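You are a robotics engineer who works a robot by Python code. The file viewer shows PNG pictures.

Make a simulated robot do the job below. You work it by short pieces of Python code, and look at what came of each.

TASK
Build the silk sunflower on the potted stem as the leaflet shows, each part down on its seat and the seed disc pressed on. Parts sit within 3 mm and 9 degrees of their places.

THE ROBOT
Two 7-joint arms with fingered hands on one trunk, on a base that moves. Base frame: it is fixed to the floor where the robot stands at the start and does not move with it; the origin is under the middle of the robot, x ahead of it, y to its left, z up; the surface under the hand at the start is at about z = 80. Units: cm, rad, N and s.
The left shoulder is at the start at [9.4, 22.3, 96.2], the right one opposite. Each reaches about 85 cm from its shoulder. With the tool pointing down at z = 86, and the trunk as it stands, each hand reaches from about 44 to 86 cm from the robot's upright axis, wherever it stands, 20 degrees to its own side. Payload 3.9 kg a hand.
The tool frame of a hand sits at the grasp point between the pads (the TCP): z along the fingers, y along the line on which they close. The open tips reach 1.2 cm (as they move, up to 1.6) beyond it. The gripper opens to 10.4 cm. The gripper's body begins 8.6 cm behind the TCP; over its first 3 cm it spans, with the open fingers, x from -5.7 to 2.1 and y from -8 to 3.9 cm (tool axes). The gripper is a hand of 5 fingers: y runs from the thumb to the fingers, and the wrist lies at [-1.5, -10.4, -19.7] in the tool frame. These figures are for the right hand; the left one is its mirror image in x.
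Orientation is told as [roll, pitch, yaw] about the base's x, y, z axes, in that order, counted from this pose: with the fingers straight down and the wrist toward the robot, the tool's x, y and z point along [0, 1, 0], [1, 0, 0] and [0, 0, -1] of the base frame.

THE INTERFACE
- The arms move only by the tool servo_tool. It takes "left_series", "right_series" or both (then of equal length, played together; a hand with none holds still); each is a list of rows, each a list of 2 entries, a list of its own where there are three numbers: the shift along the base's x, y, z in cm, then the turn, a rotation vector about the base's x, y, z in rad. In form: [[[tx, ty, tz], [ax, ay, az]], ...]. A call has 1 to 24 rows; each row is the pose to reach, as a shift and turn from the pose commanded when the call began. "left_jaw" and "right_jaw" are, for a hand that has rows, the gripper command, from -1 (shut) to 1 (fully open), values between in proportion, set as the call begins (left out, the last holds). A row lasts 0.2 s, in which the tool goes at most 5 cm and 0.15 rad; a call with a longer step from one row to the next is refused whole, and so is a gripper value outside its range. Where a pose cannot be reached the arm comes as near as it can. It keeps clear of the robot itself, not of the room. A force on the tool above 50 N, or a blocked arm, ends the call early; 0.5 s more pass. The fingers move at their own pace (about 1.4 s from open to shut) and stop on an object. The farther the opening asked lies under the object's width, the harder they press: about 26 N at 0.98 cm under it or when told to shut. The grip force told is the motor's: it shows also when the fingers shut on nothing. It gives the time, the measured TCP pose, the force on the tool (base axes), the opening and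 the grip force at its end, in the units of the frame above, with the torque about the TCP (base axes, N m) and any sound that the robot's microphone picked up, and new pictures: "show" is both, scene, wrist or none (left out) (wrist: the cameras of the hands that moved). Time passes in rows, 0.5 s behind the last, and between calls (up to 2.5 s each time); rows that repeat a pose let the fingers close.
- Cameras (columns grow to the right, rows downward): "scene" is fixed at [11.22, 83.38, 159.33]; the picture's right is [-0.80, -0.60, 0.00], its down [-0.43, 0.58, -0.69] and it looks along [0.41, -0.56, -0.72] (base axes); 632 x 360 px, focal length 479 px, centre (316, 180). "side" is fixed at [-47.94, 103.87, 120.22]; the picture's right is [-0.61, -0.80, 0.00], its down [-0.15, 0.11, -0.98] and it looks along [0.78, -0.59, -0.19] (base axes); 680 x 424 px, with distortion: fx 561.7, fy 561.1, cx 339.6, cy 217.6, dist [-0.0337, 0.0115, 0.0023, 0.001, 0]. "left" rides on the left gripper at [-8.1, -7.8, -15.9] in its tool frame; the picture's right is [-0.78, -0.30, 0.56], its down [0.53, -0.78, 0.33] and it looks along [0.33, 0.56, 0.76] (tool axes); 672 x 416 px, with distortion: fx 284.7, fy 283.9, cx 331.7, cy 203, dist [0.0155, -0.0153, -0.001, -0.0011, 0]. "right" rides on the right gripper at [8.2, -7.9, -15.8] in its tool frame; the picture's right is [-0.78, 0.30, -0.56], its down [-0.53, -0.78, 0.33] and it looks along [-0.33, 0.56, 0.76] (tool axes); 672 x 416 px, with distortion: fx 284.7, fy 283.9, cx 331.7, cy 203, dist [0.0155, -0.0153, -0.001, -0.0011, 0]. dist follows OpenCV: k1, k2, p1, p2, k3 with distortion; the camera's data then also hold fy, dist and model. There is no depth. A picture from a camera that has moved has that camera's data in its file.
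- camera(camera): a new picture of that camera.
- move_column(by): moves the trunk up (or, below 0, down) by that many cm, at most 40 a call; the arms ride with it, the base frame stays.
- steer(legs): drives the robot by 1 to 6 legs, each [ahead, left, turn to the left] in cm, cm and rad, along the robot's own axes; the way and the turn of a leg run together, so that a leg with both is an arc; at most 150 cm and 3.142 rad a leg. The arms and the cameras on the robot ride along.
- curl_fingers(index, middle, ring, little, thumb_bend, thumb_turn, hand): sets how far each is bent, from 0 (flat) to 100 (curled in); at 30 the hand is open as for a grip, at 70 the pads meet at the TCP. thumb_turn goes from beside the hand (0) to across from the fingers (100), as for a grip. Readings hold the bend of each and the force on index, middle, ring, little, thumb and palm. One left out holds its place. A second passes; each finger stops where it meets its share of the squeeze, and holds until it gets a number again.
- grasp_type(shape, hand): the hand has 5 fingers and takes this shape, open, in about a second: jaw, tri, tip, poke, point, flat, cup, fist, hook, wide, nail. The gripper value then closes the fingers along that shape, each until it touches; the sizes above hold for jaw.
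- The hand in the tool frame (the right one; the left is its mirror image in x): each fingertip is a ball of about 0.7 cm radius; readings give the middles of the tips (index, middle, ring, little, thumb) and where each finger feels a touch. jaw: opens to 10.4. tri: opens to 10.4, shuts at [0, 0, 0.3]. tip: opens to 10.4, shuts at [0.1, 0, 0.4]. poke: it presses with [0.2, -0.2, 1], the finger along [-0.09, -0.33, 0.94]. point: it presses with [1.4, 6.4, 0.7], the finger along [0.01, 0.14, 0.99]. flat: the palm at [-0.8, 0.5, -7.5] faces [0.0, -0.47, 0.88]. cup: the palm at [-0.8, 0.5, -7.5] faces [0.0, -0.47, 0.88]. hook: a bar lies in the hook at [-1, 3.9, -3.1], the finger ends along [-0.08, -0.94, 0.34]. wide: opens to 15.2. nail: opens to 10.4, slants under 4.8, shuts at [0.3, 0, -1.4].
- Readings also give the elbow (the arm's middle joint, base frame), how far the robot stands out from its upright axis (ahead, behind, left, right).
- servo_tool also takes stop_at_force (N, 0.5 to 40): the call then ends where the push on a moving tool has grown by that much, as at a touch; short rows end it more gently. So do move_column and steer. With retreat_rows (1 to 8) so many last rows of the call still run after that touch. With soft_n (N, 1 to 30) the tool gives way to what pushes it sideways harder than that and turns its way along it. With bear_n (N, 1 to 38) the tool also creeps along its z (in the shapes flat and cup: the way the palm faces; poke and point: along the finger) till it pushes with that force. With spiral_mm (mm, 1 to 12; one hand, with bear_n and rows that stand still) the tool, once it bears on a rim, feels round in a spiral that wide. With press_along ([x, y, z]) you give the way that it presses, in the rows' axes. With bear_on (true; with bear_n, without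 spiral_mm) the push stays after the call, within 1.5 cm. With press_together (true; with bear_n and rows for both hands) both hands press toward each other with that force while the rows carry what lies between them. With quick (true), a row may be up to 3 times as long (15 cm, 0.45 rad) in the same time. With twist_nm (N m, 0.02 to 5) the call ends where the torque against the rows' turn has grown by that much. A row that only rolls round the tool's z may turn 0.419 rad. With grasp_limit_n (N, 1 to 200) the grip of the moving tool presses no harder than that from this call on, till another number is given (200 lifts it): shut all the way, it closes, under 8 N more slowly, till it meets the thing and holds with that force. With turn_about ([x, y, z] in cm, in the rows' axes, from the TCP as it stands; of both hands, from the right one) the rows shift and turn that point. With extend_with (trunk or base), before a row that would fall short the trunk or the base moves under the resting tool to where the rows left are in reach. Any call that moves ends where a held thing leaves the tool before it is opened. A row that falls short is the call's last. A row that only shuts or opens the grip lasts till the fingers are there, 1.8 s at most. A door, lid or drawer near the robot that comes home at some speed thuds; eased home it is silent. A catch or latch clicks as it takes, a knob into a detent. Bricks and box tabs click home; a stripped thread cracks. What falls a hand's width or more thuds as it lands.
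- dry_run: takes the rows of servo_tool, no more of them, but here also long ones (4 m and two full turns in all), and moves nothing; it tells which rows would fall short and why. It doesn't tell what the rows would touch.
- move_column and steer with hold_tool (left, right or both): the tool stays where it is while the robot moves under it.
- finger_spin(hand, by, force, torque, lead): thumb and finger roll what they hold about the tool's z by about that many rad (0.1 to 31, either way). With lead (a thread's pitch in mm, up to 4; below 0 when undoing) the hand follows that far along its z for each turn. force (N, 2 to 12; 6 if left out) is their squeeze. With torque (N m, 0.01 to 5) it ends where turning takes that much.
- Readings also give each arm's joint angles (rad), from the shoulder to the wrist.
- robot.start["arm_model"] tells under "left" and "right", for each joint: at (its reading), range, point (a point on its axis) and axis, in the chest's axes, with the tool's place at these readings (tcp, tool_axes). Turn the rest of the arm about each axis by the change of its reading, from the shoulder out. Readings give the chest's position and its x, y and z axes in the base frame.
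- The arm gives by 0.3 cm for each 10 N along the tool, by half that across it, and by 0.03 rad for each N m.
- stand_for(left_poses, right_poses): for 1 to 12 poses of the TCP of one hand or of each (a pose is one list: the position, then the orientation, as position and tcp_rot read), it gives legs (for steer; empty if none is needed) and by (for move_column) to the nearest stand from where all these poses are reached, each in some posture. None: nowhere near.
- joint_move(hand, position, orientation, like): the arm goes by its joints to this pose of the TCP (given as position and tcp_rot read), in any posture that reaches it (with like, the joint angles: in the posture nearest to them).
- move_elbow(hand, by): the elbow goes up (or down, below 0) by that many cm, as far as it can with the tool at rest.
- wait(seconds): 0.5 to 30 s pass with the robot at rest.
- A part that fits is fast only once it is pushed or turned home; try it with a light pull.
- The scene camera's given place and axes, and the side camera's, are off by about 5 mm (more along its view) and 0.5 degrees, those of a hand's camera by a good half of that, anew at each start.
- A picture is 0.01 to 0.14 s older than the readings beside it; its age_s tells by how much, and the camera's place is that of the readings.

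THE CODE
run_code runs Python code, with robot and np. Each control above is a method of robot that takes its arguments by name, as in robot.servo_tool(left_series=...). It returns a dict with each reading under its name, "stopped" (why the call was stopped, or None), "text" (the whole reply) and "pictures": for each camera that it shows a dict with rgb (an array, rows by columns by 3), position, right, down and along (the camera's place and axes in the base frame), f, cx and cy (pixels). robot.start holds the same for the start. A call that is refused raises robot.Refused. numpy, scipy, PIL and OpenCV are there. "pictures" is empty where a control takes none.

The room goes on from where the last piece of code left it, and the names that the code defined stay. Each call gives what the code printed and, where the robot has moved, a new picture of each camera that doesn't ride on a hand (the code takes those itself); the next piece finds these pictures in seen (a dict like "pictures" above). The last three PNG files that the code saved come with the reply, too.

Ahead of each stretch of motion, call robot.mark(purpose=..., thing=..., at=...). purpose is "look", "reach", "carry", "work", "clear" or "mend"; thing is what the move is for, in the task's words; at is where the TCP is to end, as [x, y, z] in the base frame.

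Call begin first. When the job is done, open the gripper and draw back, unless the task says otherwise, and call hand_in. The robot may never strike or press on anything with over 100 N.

Request:
begin()

```text
The code runs in /workdir/runs/start0.
time: 0.0
left_position: [35.99, 37.11, 110.33]
left_tcp_rot: [-0.003, 0.001, -0.001]
left_wrist_force: [0.0, 0.4, -0.4]
left_ft_torque: [0.03, 0.01, 0.01]
left_gripper_width: 10.37
left_finger_force: 0.1
left_shape: jaw
left_bend: [30.0, 30.0, 30.0, 30.0, 30.0, 97.0]
left_finger forces: [0.0, 0.1, 0.1, 0.0, 0.1, 0.0]
left_fingertips: [[-0.62, 5.8, 0.34], [1.07, 5.89, 0.5], [2.79, 5.99, 0.02], [4.28, 5.67, -1.9], [-0.05, -5.94, 0.1]]
left_joint angles: [0.693, 2.059, 0.489, 1.859, 2.079, -1.616, 0.48]
left_elbow: [4.99, 50.78, 111.77]
right_position: [43.22, 6.16, 109.58]
right_tcp_rot: [0.0, 0.0, -0.001]
right_wrist_force: [0.5, -0.5, 0.1]
right_ft_torque: [0.0, 0.0, -0.02]
right_gripper_width: 10.37
right_finger_force: 0.0
right_shape: jaw
right_bend: [30.0, 30.0, 30.0, 30.0, 30.0, 97.0]
right_finger forces: [0.1, 0.0, 0.0, 0.0, 0.0, 0.1]
right_fingertips: [[0.49, 5.83, 0.38], [-1.13, 5.91, 0.38], [-2.73, 5.93, 0.03], [-4.31, 5.68, -1.92], [0.12, -5.93, 0.16]]
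right_joint angles: [2.485, 0.061, -1.129, 1.515, -1.632, 2.007, -1.709]
right_elbow: [35.58, -22.15, 115.94]
trunk travel left (down, up): [-10.0, 29.1]
robot x, y, heading: [-0.04, -0.16, -0.001]
stands out: [50.9, 44.6, 58.8, 29.0]
chest position: [5.69, 0.26, 97.31]
chest axes: [[0.9549, -0.0006, -0.2968], [0.0, 1.0, -0.002], [0.2968, 0.002, 0.9549]]
at 0 s; pictures: scene, side
```

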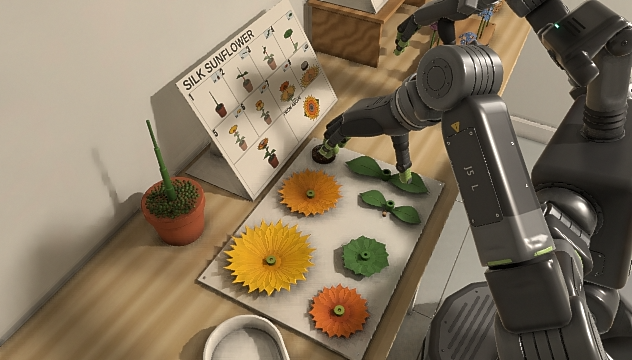

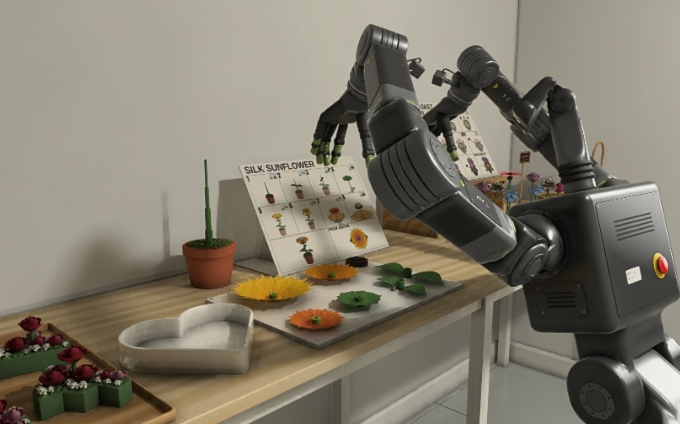

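```python
from PIL import Image
import cv2, json
P={}
for c in ['scene','side','left','right']:
    r=robot.camera(camera=c)
    P[c]=r['pictures'][c]
    print(c,{k:v for k,v in P[c].items() if k!='rgb'})
Image.fromarray(P['left']['rgb']).resize((1344,832),Image.LANCZOS).save('l.png')
Image.fromarray(P['right']['rgb']).resize((1344,832),Image.LANCZOS).save('r.png')
Image.fromarray(P['scene']['rgb'][0:210,165:350]).resize((185*6,210*6),Image.LANCZOS).save('s.png')
print(robot.start.keys())
print(robot.start['arm_model'])
```

```text
scene {'position': array([ 11.22,  83.38, 159.33]), 'right': array([-0.8029, -0.5961,  0.    ]), 'down': array([-0.4288,  0.5774, -0.6948]), 'along': array([ 0.4142, -0.5578, -0.7192]), 'f': 478.7, 'cx': 316.0, 'cy': 180.0, 'age_s': 0.105}
side {'position': array([-47.94, 103.87, 120.22]), 'right': array([-0.6055, -0.7959,  0.    ]), 'down': array([-0.1511,  0.1149, -0.9818]), 'along': array([ 0.7814, -0.5945, -0.1898]), 'f': 561.7, 'cx': 339.6, 'cy': 217.6, 'fy': 561.1, 'dist': array([-0.0337,  0.0115,  0.0023,  0.001 ,  0.    ]), 'model': 'radial', 'age_s': 0.104}
left {'position': array([ 28.34,  29.03, 126.14]), 'right': array([-0.2949, -0.7762, -0.5573]), 'down': array([-0.7767,  0.5344, -0.3334]), 'along': array([ 0.5566,  0.3345, -0.7604]), 'f': 284.7, 'cx': 331.7, 'cy': 203.0, 'fy': 283.9, 'dist': array([ 0.0155, -0.0153, -0.001 , -0.0011,  0.    ]), 'model': 'radial', 'age_s': 0.087}
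right {'position': array([ 35.43,  14.39, 125.27]), 'right': array([ 0.2955, -0.7763,  0.5568]), 'down': array([-0.7784, -0.5336, -0.3309]), 'along': array([ 0.554 , -0.3356, -0.7619]), 'f': 284.7, 'cx': 331.7, 'cy': 203.0, 'fy': 283.9, 'dist': array([ 0.0155, -0.0153, -0.001 , -0.0011,  0.    ]), 'model': 'radial', 'age_s': 0.075}
dict_keys(['stopped', 'text', 'time', 'left_position', 'left_tcp_rot', 'left_wrist_force', 'left_ft_torque', 'left_gripper_width', 'left_finger_force', 'left_shape', 'left_bend', 'left_finger forces', 'left_fingertips', 'left_joint angles', 'left_elbow', 'right_position', 'right_tcp_rot', 'right_wrist_force', 'right_ft_torque', 'right_gripper_width', 'right_finger_force', 'right_shape', 'right_bend', 'right_finger forces', 'right_fingertips', 'right_joint angles', 'right_elbow', 'trunk travel left (down, up)', 'robot x, y, heading', 'stands out', 'chest position', 'chest axes', 'pictures', 'arm_model'])
{'left': {'at': [0.69342, 2.05862, 0.48887, 1.85947, 2.07886, -1.61548, 0.48066], 'range': [[-1.15192, 2.96706], [-0.40143, 2.56563], [-2.56563, 2.56563], [0.03491, 2.51327], [-2.86234, 2.86234], [-2.00713, 2.00713], [-3.00197, 3.00197]], 'point': [[3.84, 15.16, 0.06], [3.83, 22.11, 0.07], [0.88, 30.78, 3.63], [-5.19, 50.57, 13.69], [-0.88, 47.65, 22.09], [9.01, 38.12, 37.39], [13.48, 38.13, 34.18]], 'axis': [[0.0006, -1.0, -0.002], [0.7681, -0.0008, 0.6403], [0.3007, -0.8825, -0.3617], [0.8598, 0.4149, -0.2975], [-0.4812, 0.4637, -0.744], [-0.2691, -0.8858, -0.3781], [-0.812, -0.0025, 0.5837]], 'slides': [False, False, False, False, False, False, False], 'tcp': [24.85, 36.68, 21.65], 'tool_axes': [[-0.001, 1.0, 0.0029], [0.9548, 0.0001, 0.2972], [0.2972, 0.003, -0.9548]]}, 'right': {'at': [2.485, 0.06161, -1.1287, 1.51442, -1.63136, 2.0073, -1.70833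], 'range': [[-1.15192, 2.96706], [-0.40143, 2.56563], [-2.56563, 2.56563], [0.03491, 2.51327], [-2.86234, 2.86234], [-2.00713, 2.00713], [-3.00197, 3.00197]], 'point': [[3.85, -15.55, 0.0], [3.86, -22.5, -0.01], [9.84, -23.12, 7.76], [23.17, -22.76, 26.52], [21.8, -14.31, 31.46], [16.22, 4.12, 38.68], [20.68, 4.14, 35.46]], 'axis': [[0.0006, -1.0, -0.002], [0.7929, 0.0017, -0.6093], [0.6082, -0.0628, 0.7913], [-0.7325, -0.4285, 0.529], [-0.2711, 0.8964, 0.3507], [-0.579, 0.1392, -0.8034], [0.8115, 0.0024, -0.5844]], 'slides': [False, False, False, False, False, False, False], 'tcp': [32.04, 5.68, 22.94], 'tool_axes': [[-0.0007, 1.0, 0.0031], [0.9551, -0.0002, 0.2964], [0.2964, 0.0032, -0.9551]]}}
at 0 s; pictures: l.png, r.png, s.png
```

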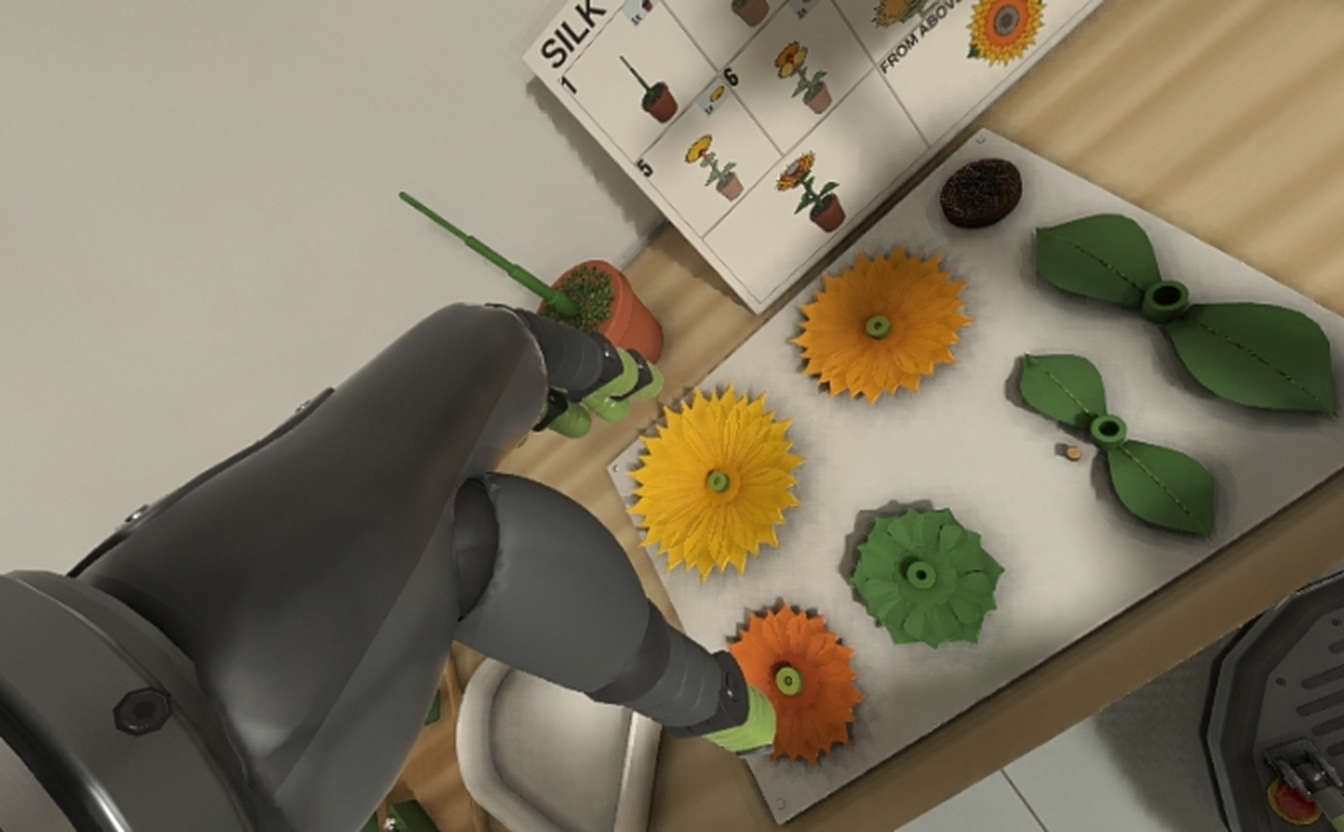

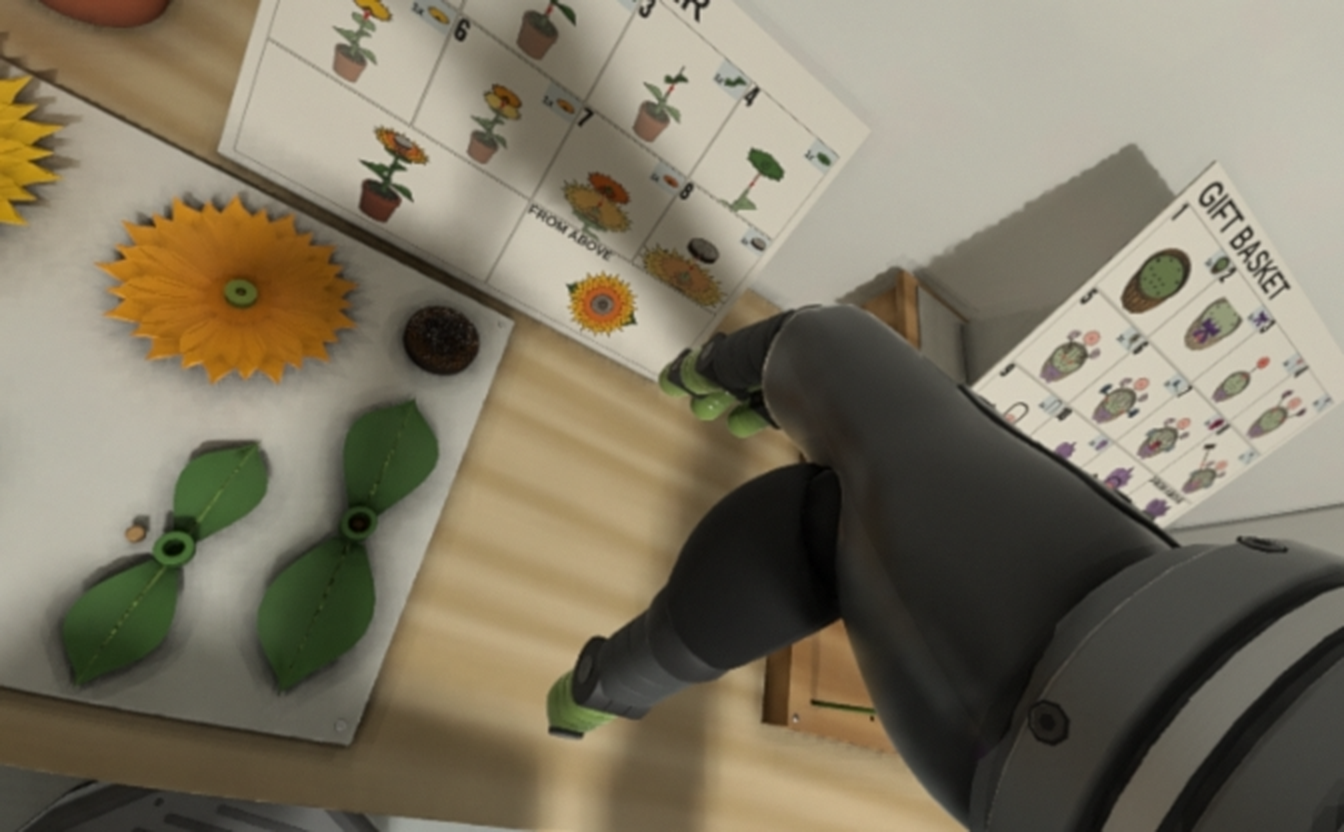

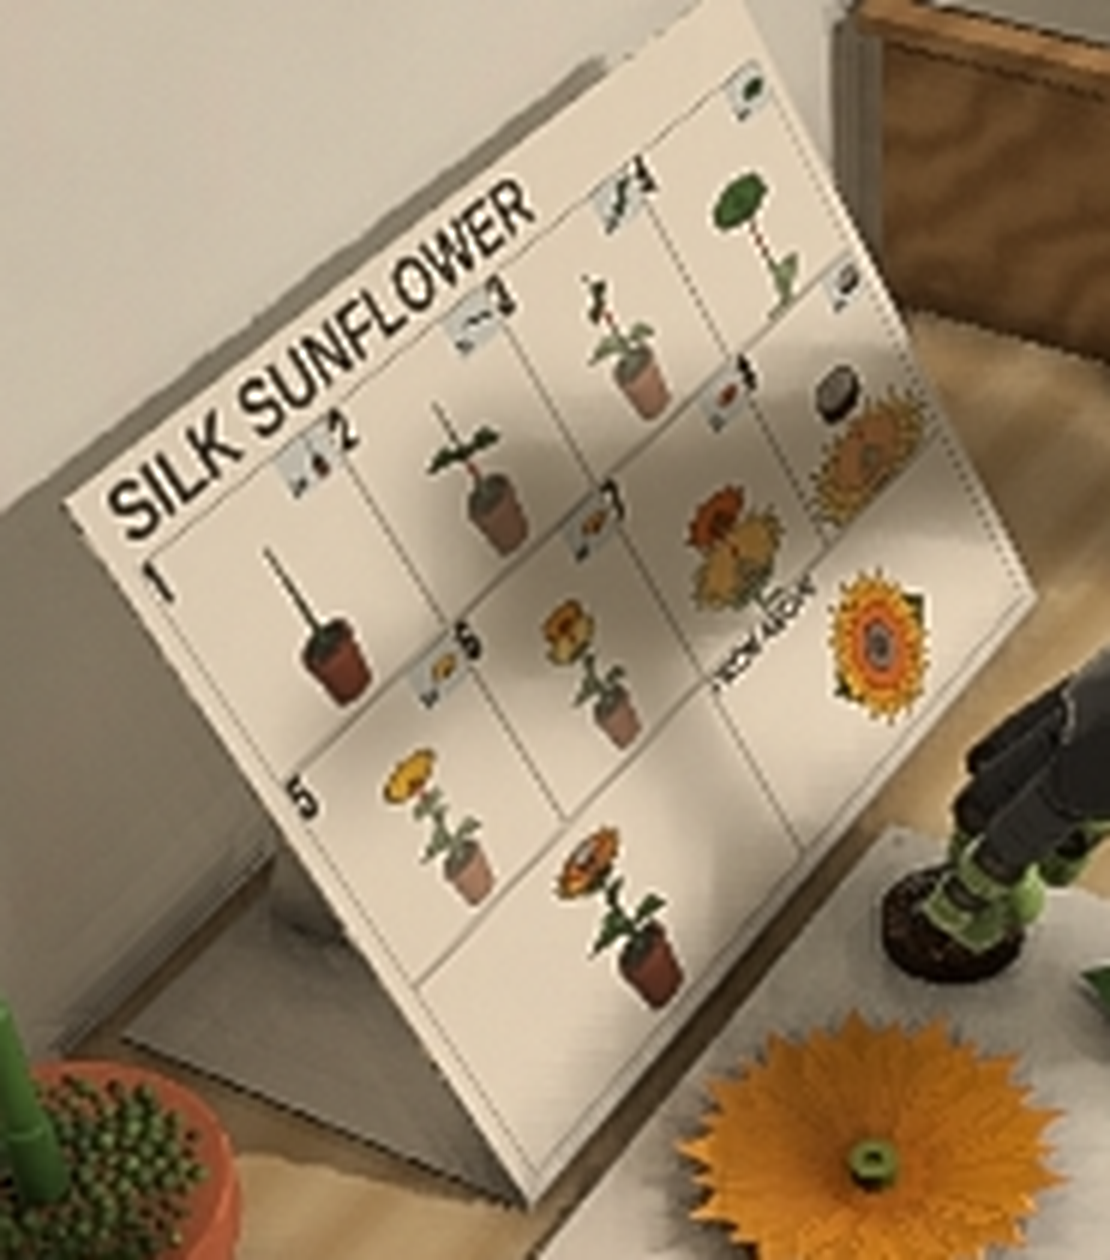

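```python
def grab(c,n=6):
    acc=None
    for i in range(n):
        p=robot.camera(camera=c)['pictures'][c]
        a=p['rgb'].astype(np.float32)
        acc=a if acc is None else acc+a
    p=dict(p); p['rgb']=np.clip(acc/n,0,255).round().astype(np.uint8); p['f32']=acc/n
    return p
for c in ['scene','side','left','right']:
    P[c]=grab(c,8)
P0=dict(P)
def Kof(p):
    return np.array([[p['f'],0,p['cx']],[0,p.get('fy',p['f']),p['cy']],[0,0,1.]]), np.array(p.get('dist',np.zeros(5)),float)
def Rof(p): return np.array([p['right'],p['down'],p['along']],float)
def proj(p,X):
    X=np.atleast_2d(np.array(X,float)); K,d=Kof(p)
    Xc=(X-p['position'])@Rof(p).T
    uv,_=cv2.projectPoints(Xc.reshape(-1,1,3),np.zeros(3),np.zeros(3),K,d)
    return uv.reshape(-1,2)
def ray(p,uv):
    K,d=Kof(p)
    n=cv2.undistortPoints(np.array(uv,float).reshape(-1,1,2),K,d).reshape(2)
    v=Rof(p).T@np.array([n[0],n[1],1]); return v/np.linalg.norm(v)
def onz(p,uv,z):
    v=ray(p,uv); o=np.array(p['position']); return o+v*(z-o[2])/v[2]
def tri(obs):
    A=np.zeros((3,3));b=np.zeros(3)
    for p,uv in obs:
        v=ray(p,uv);M=np.eye(3)-np.outer(v,v);A+=M;b+=M@np.array(p['position'])
    X=np.linalg.solve(A,b)
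    return X,[np.round(proj(p,X)[0]-uv,1) for p,uv in obs]
def crop(p,x0,y0,x1,y1,s,name=None,grid=10,marks=None,gamma=1.0):
    img=p['rgb'] if isinstance(p,dict) else p
    M=np.array([[s,0,(-x0+0.5)*s-0.5],[0,s,(-y0+0.5)*s-0.5]])
    im=cv2.warpAffine(img,M,(int((x1-x0)*s),int((y1-y0)*s)),flags=cv2.INTER_CUBIC)
    if gamma!=1: im=(255*(im/255.)**gamma).astype(np.uint8)
    im=np.ascontiguousarray(im)
    if grid:
        for x in range(int(np.ceil(x0/grid))*grid,int(x1),grid):
            X=int((x-x0+0.5)*s); cv2.line(im,(X,0),(X,8),(0,255,255),1); cv2.putText(im,str(x),(X-12,20),cv2.FONT_HERSHEY_SIMPLEX,0.38,(0,255,255),1)
        for y in range(int(np.ceil(y0/grid))*grid,int(y1),grid):
            Y=int((y-y0+0.5)*s); cv2.line(im,(0,Y),(8,Y),(0,255,255),1); cv2.putText(im,str(y),(10,Y+4),cv2.FONT_HERSHEY_SIMPLEX,0.38,(0,255,255),1)
    if marks is not None:
        for m in marks:
            cv2.circle(im,(int(round((m[0]-x0+0.5)*s-0.5)),int(round((m[1]-y0+0.5)*s-0.5))),1,(255,0,255),-1)
    if name: Image.fromarray(im).save(name)
    return im
def rect(p,quad,W,H):
    Hm=cv2.getPerspectiveTransform(np.float32(quad),np.float32([[0,0],[W,0],[W,H],[0,H]]))
    return cv2.warpPerspective(p['rgb'],Hm,(W,H),flags=cv2.INTER_CUBIC)
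crop(P['side'],170,145,470,350,5,'a.png',grid=20)
crop(P['right'],100,0,440,200,4.5,'b.png',grid=20)
crop(P['left'],180,0,560,200,4,'c.png',grid=20)
```

```text
at 0 s; pictures: a.png, b.png, c.png
```

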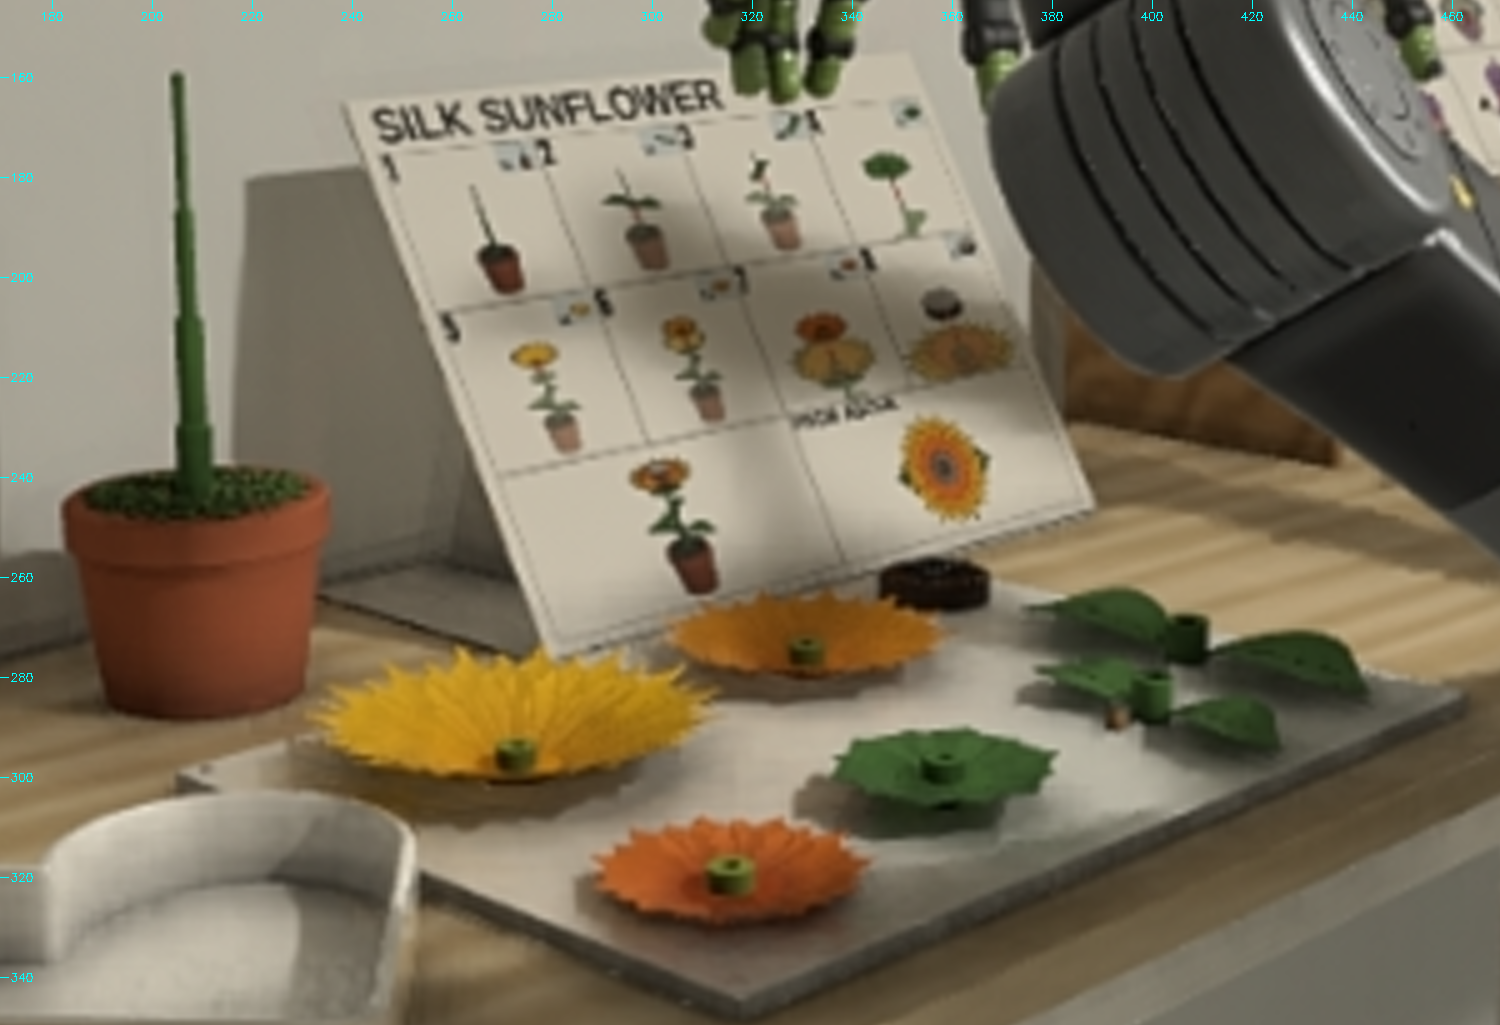

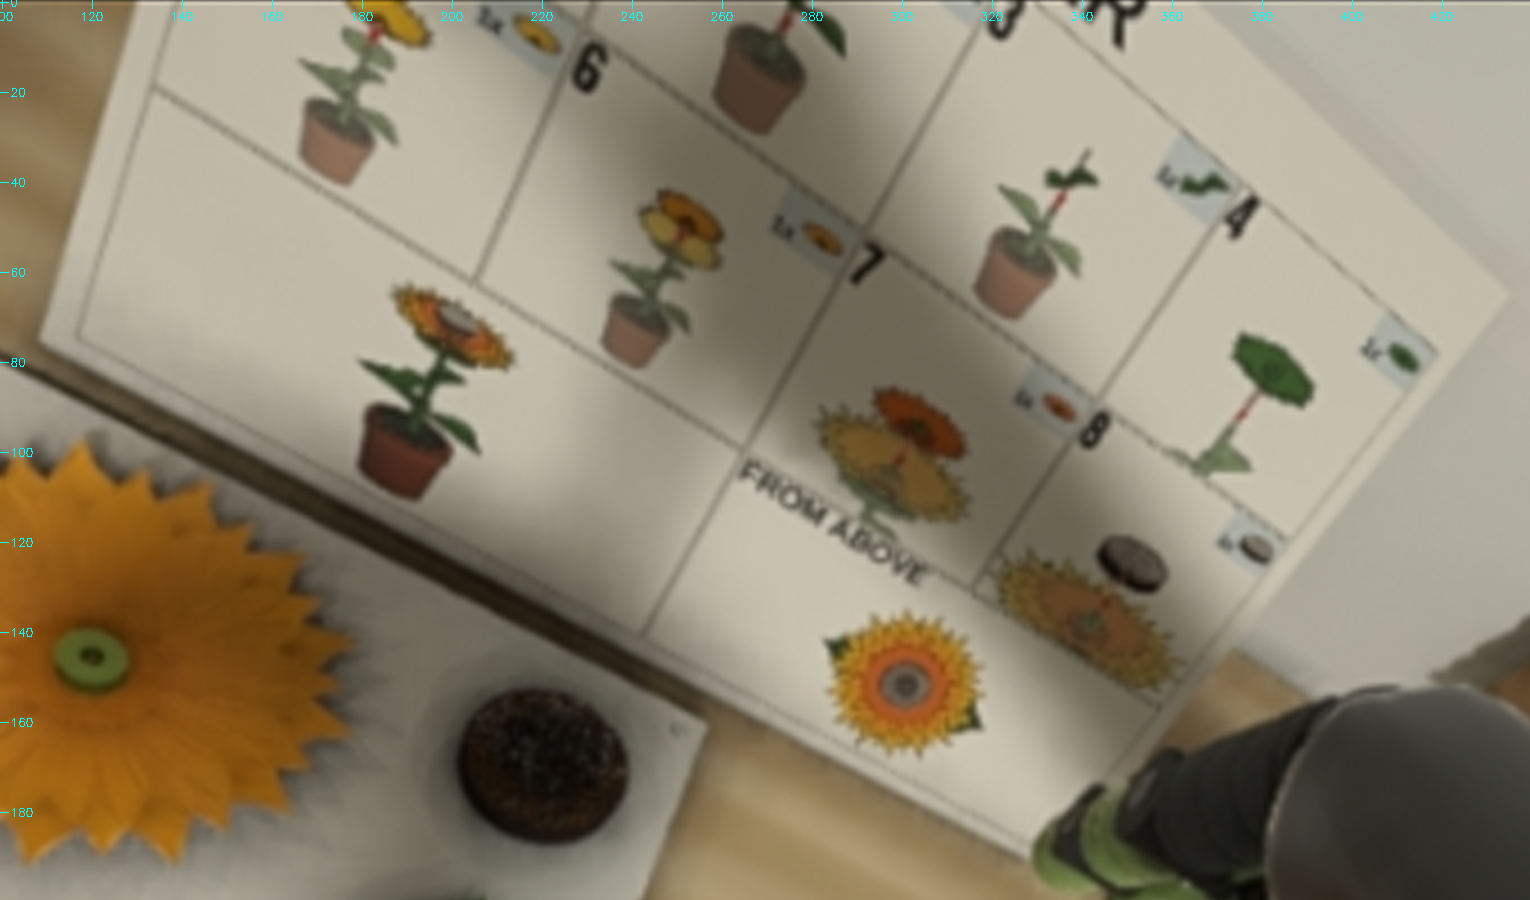

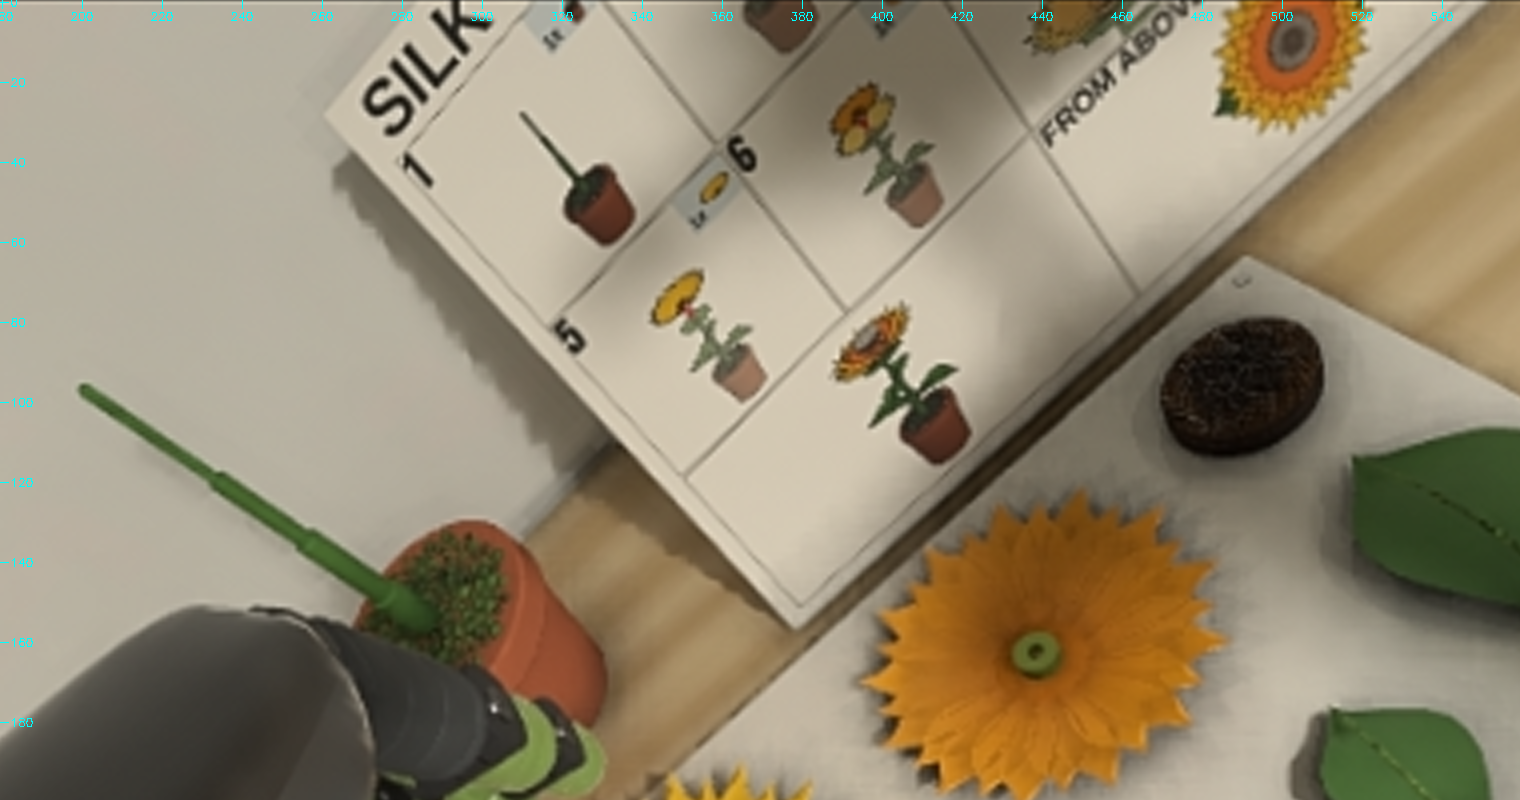

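```python
crop(P['scene'],130,105,460,360,4.6,'a.png',grid=20)
crop(P['left'],290,55,672,416,3.6,'b.png',grid=20)
crop(P['right'],0,20,280,390,3.6,'c.png',grid=20)
```

```text
at 0 s; pictures: a.png, b.png, c.png
```

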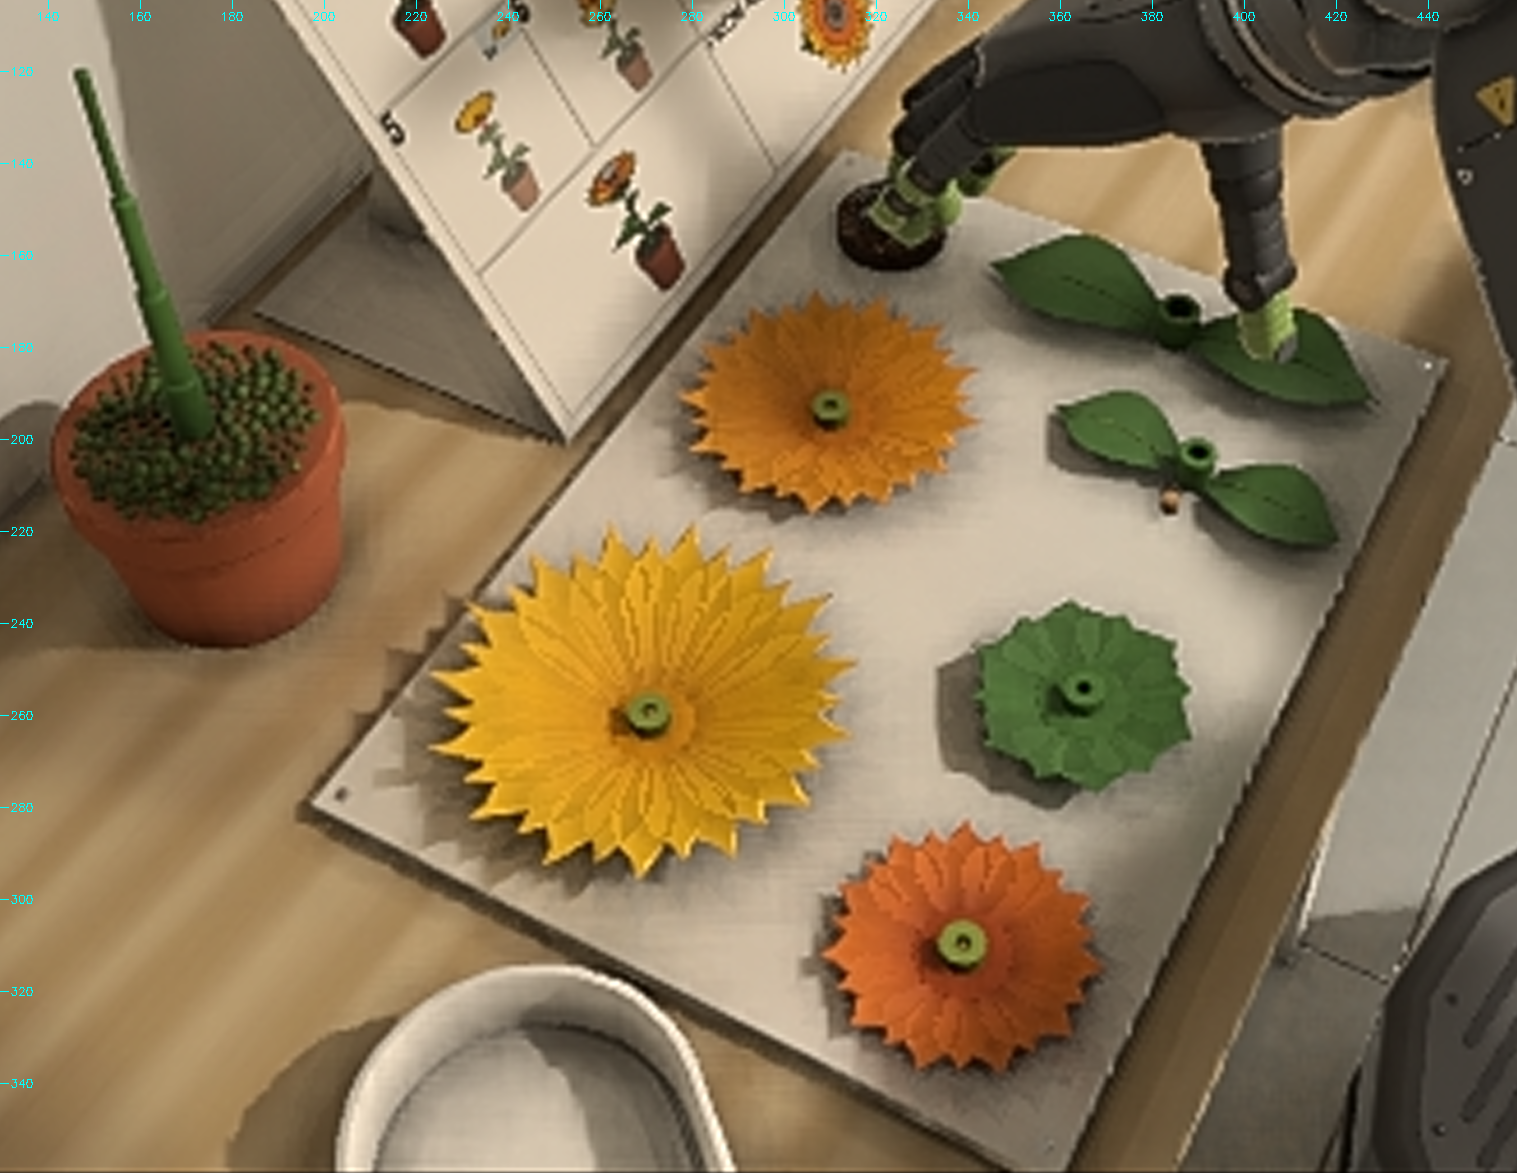

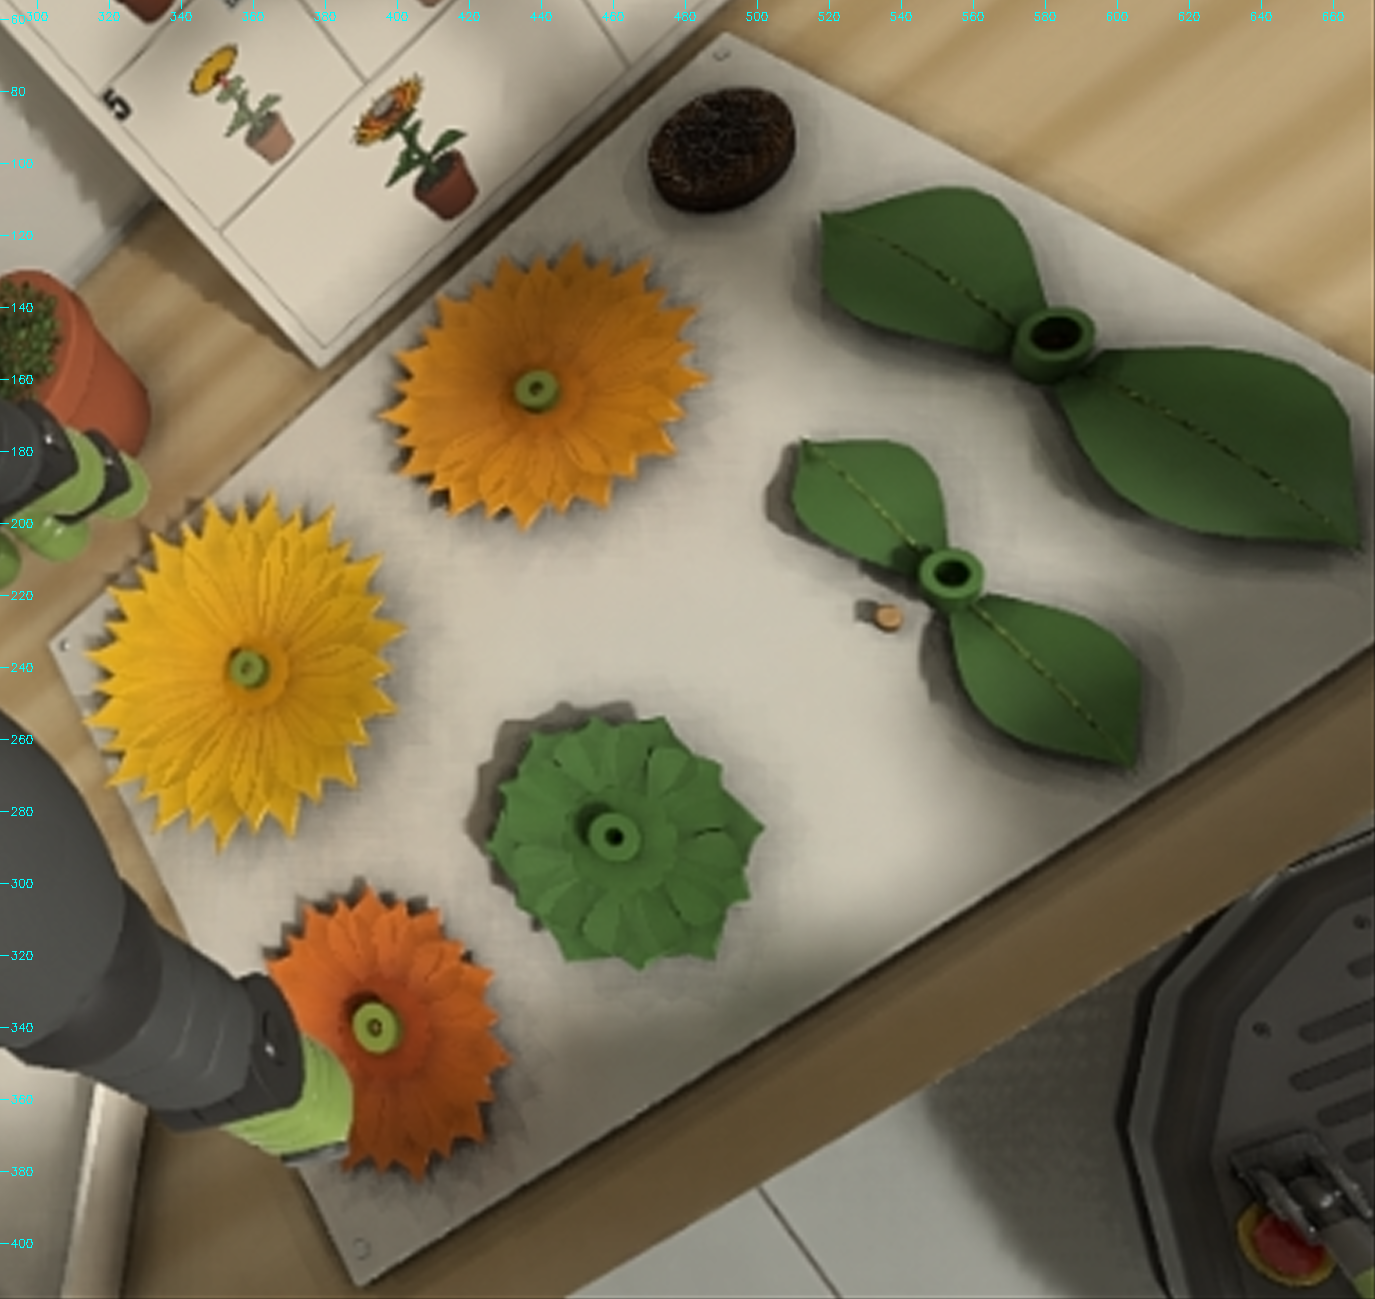

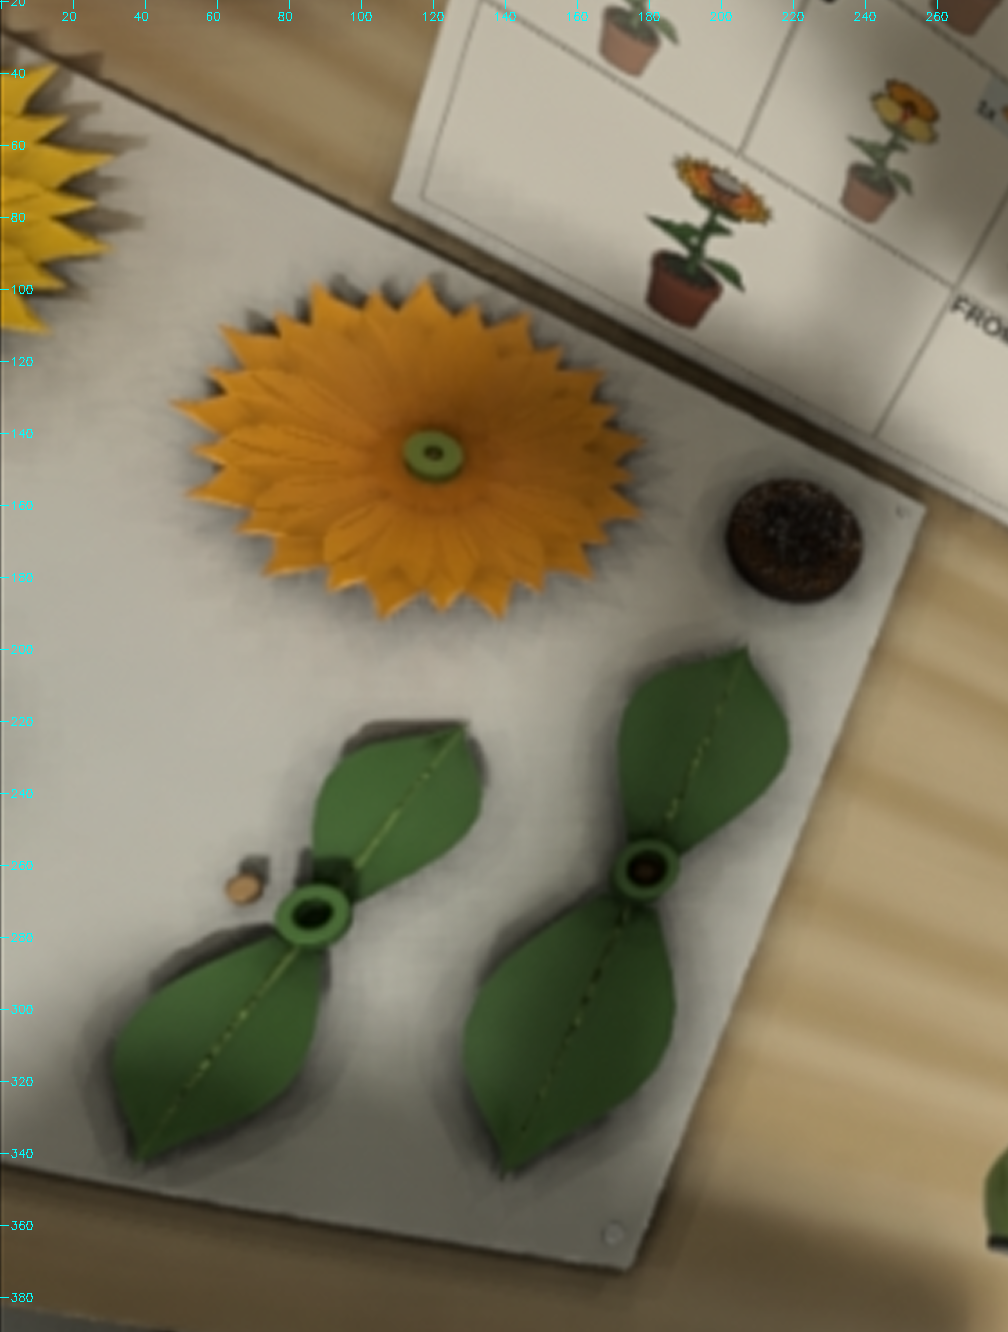

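```python
def uc(X,Y,x0,y0,s): return [(X+0.5)/s+x0-0.5,(Y+0.5)/s+y0-0.5]
S=lambda X,Y:uc(X,Y,130,105,4.6)
L=lambda X,Y:uc(X,Y,290,55,3.6)
L2=lambda X,Y:uc(X,Y,180,0,4)
Rr=lambda X,Y:uc(X,Y,0,20,3.6)
R2=lambda X,Y:uc(X,Y,100,0,4.5)
D=lambda X,Y:uc(X,Y,170,145,5)
F={
'tip':{'scene':S(82,73),'side':D(177,75),'left':L2(84,389)},
'yellow':{'scene':S(649,710),'side':D(516,745),'left':L(246,667)},
'amber':{'scene':S(829,404),'side':D(806,644),'left':L(536,388),'right':Rr(433,453)},
'red':{'scene':S(963,942),'side':D(731,864),'left':L(375,1027)},
'calyx':{'scene':S(1084,687),'side':D(943,755),'left':L(614,836)},
'sleaf':{'scene':S(1197,452),'side':D(1152,676),'left':L(952,573),'right':Rr(313,914)},
'bleaf':{'scene':S(1180,306),'side':D(1187,619),'left':L(1057,333),'right':Rr(646,870)},
'peg':{'scene':S(1170,497),'side':D(1117,708),'left':L(888,617),'right':Rr(243,888)},
'sc1':{'scene':S(342,794),'left':L(65,645),'side':D(207,771)},
'sc2':{'scene':S(850,160),'left':L(721,54),'right':Rr(902,511)},
'sc3':{'scene':S(1429,365),'right':Rr(614,1234)},
'sc4':{'scene':S(1050,1149),'left':L(361,1248)},
'lf1':{'scene':S(568,443),'left':L2(797,630),'right':R2(40,341)},
'lf2':{'scene':S(594,146),'left':L2(847,310),'right':R2(474,284),'side':D(650,443)},
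'lf3':{'scene':S(776,171),'left':L2(1139,295),'right':R2(643,635),'side':D(847,562)},
'lf4':{'scene':S(479,272),'left':L2(685,476),'right':R2(154,88),'side':D(500,474)},
}
def montage(F,P,name,half=10,s=8):
    cams=['scene','side','left','right']; rows=[]
    for k,o in F.items():
        row=[]
        for c in cams:
            if c in o:
                u,v=o[c]; t=crop(P[c],u-half+0.5,v-half+0.5,u+half+0.5,v+half+0.5,s,grid=0,marks=[(u,v)],gamma=0.7)
                t=cv2.resize(t,(2*half*s,2*half*s))
            else: t=np.zeros((2*half*s,2*half*s,3),np.uint8)
            cv2.putText(t,k,(2,12),cv2.FONT_HERSHEY_SIMPLEX,0.45,(0,255,255),1); row.append(t)
        rows.append(np.hstack(row))
    h=(len(rows)+1)//2
    if len(rows)%2: rows.append(np.zeros_like(rows[0]))
    Image.fromarray(np.hstack([np.vstack(rows[:h]),np.vstack(rows[h:])])).save(name)
montage(F,P,'a.png',half=12,s=7)
for k,o in F.items():
    X,res=tri([(P[c],o[c]) for c in o]); print(k,X.round(2),res)
```

```text
tip [ 71.17  50.64 109.21] [array([-4.6,  0.3]), array([ 3.2, -0.6]), array([0.9, 1.7])]
yellow [50.33 46.18 82.11] [array([-2.5,  0.8]), array([ 2.4, -0.4]), array([-0. ,  0.4])]
amber [54.71 27.73 82.2 ] [array([-1.8,  0.4]), array([ 2.2, -0.5]), array([-0.9,  1.6]), array([ 1.4, -0.3])]
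red [33.44 47.01 82.12] [array([-1.3,  0.8]), array([ 2.2, -0.2]), array([-1.1, -0.4])]
calyx [35.92 34.73 83.14] [array([-1.7,  0.1]), array([ 2.4, -0. ]), array([-1.5,  0.3])]
sleaf [38.85 20.5  83.16] [array([-1.5, -0.3]), array([ 1.9, -0.4]), array([-2.9,  1.9]), array([1.5, 0.8])]
bleaf [44.31 13.04 83.33] [array([-1.8, -0. ]), array([ 2. , -0.9]), array([-2.6,  3.1]), array([1.8, 0.3])]
peg [38.8  22.69 82.08] [array([-1.3, -0.3]), array([ 1.7, -0.2]), array([-2.4,  1.2]), array([0.9, 0.9])]
sc1 [58.26 56.56 81.  ] [array([-2.8,  1.7]), array([ 0.2, -0.1]), array([ 2.7, -0.7])]
sc2 [64.33 12.58 82.23] [array([-0.2, -0.7]), array([0.4, 1.8]), array([ 0.5, -0.6])]
sc3 [33.35  7.4  81.32] [array([-1.9, -0.2]), array([-0.7,  3.8])]
sc4 [26.4  51.28 81.17] [array([-0.5, -0.2]), array([0.4, 0.7])]
lf1 [63.81 35.81 81.02] [array([-0.5, -0.8]), array([0.5, 1.1]), array([ 0.2, -0.1])]
lf2 [70.44 25.98 88.96] [array([-2.3,  0.6]), array([0.4, 2.6]), array([ 1.4, -1.6]), array([ 2.4, -0.7])]
lf3 [67.62 15.5  81.54] [array([-2. ,  0.1]), array([-0.2,  2.4]), array([ 0.9, -0.4]), array([ 2. , -0.7])]
lf4 [68.92 35.72 88.87] [array([-2.5,  0.6]), array([0.2, 1.4]), array([ 0.7, -1.6]), array([ 2.7, -0.2])]
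at 0 s; pictures: a.png
```

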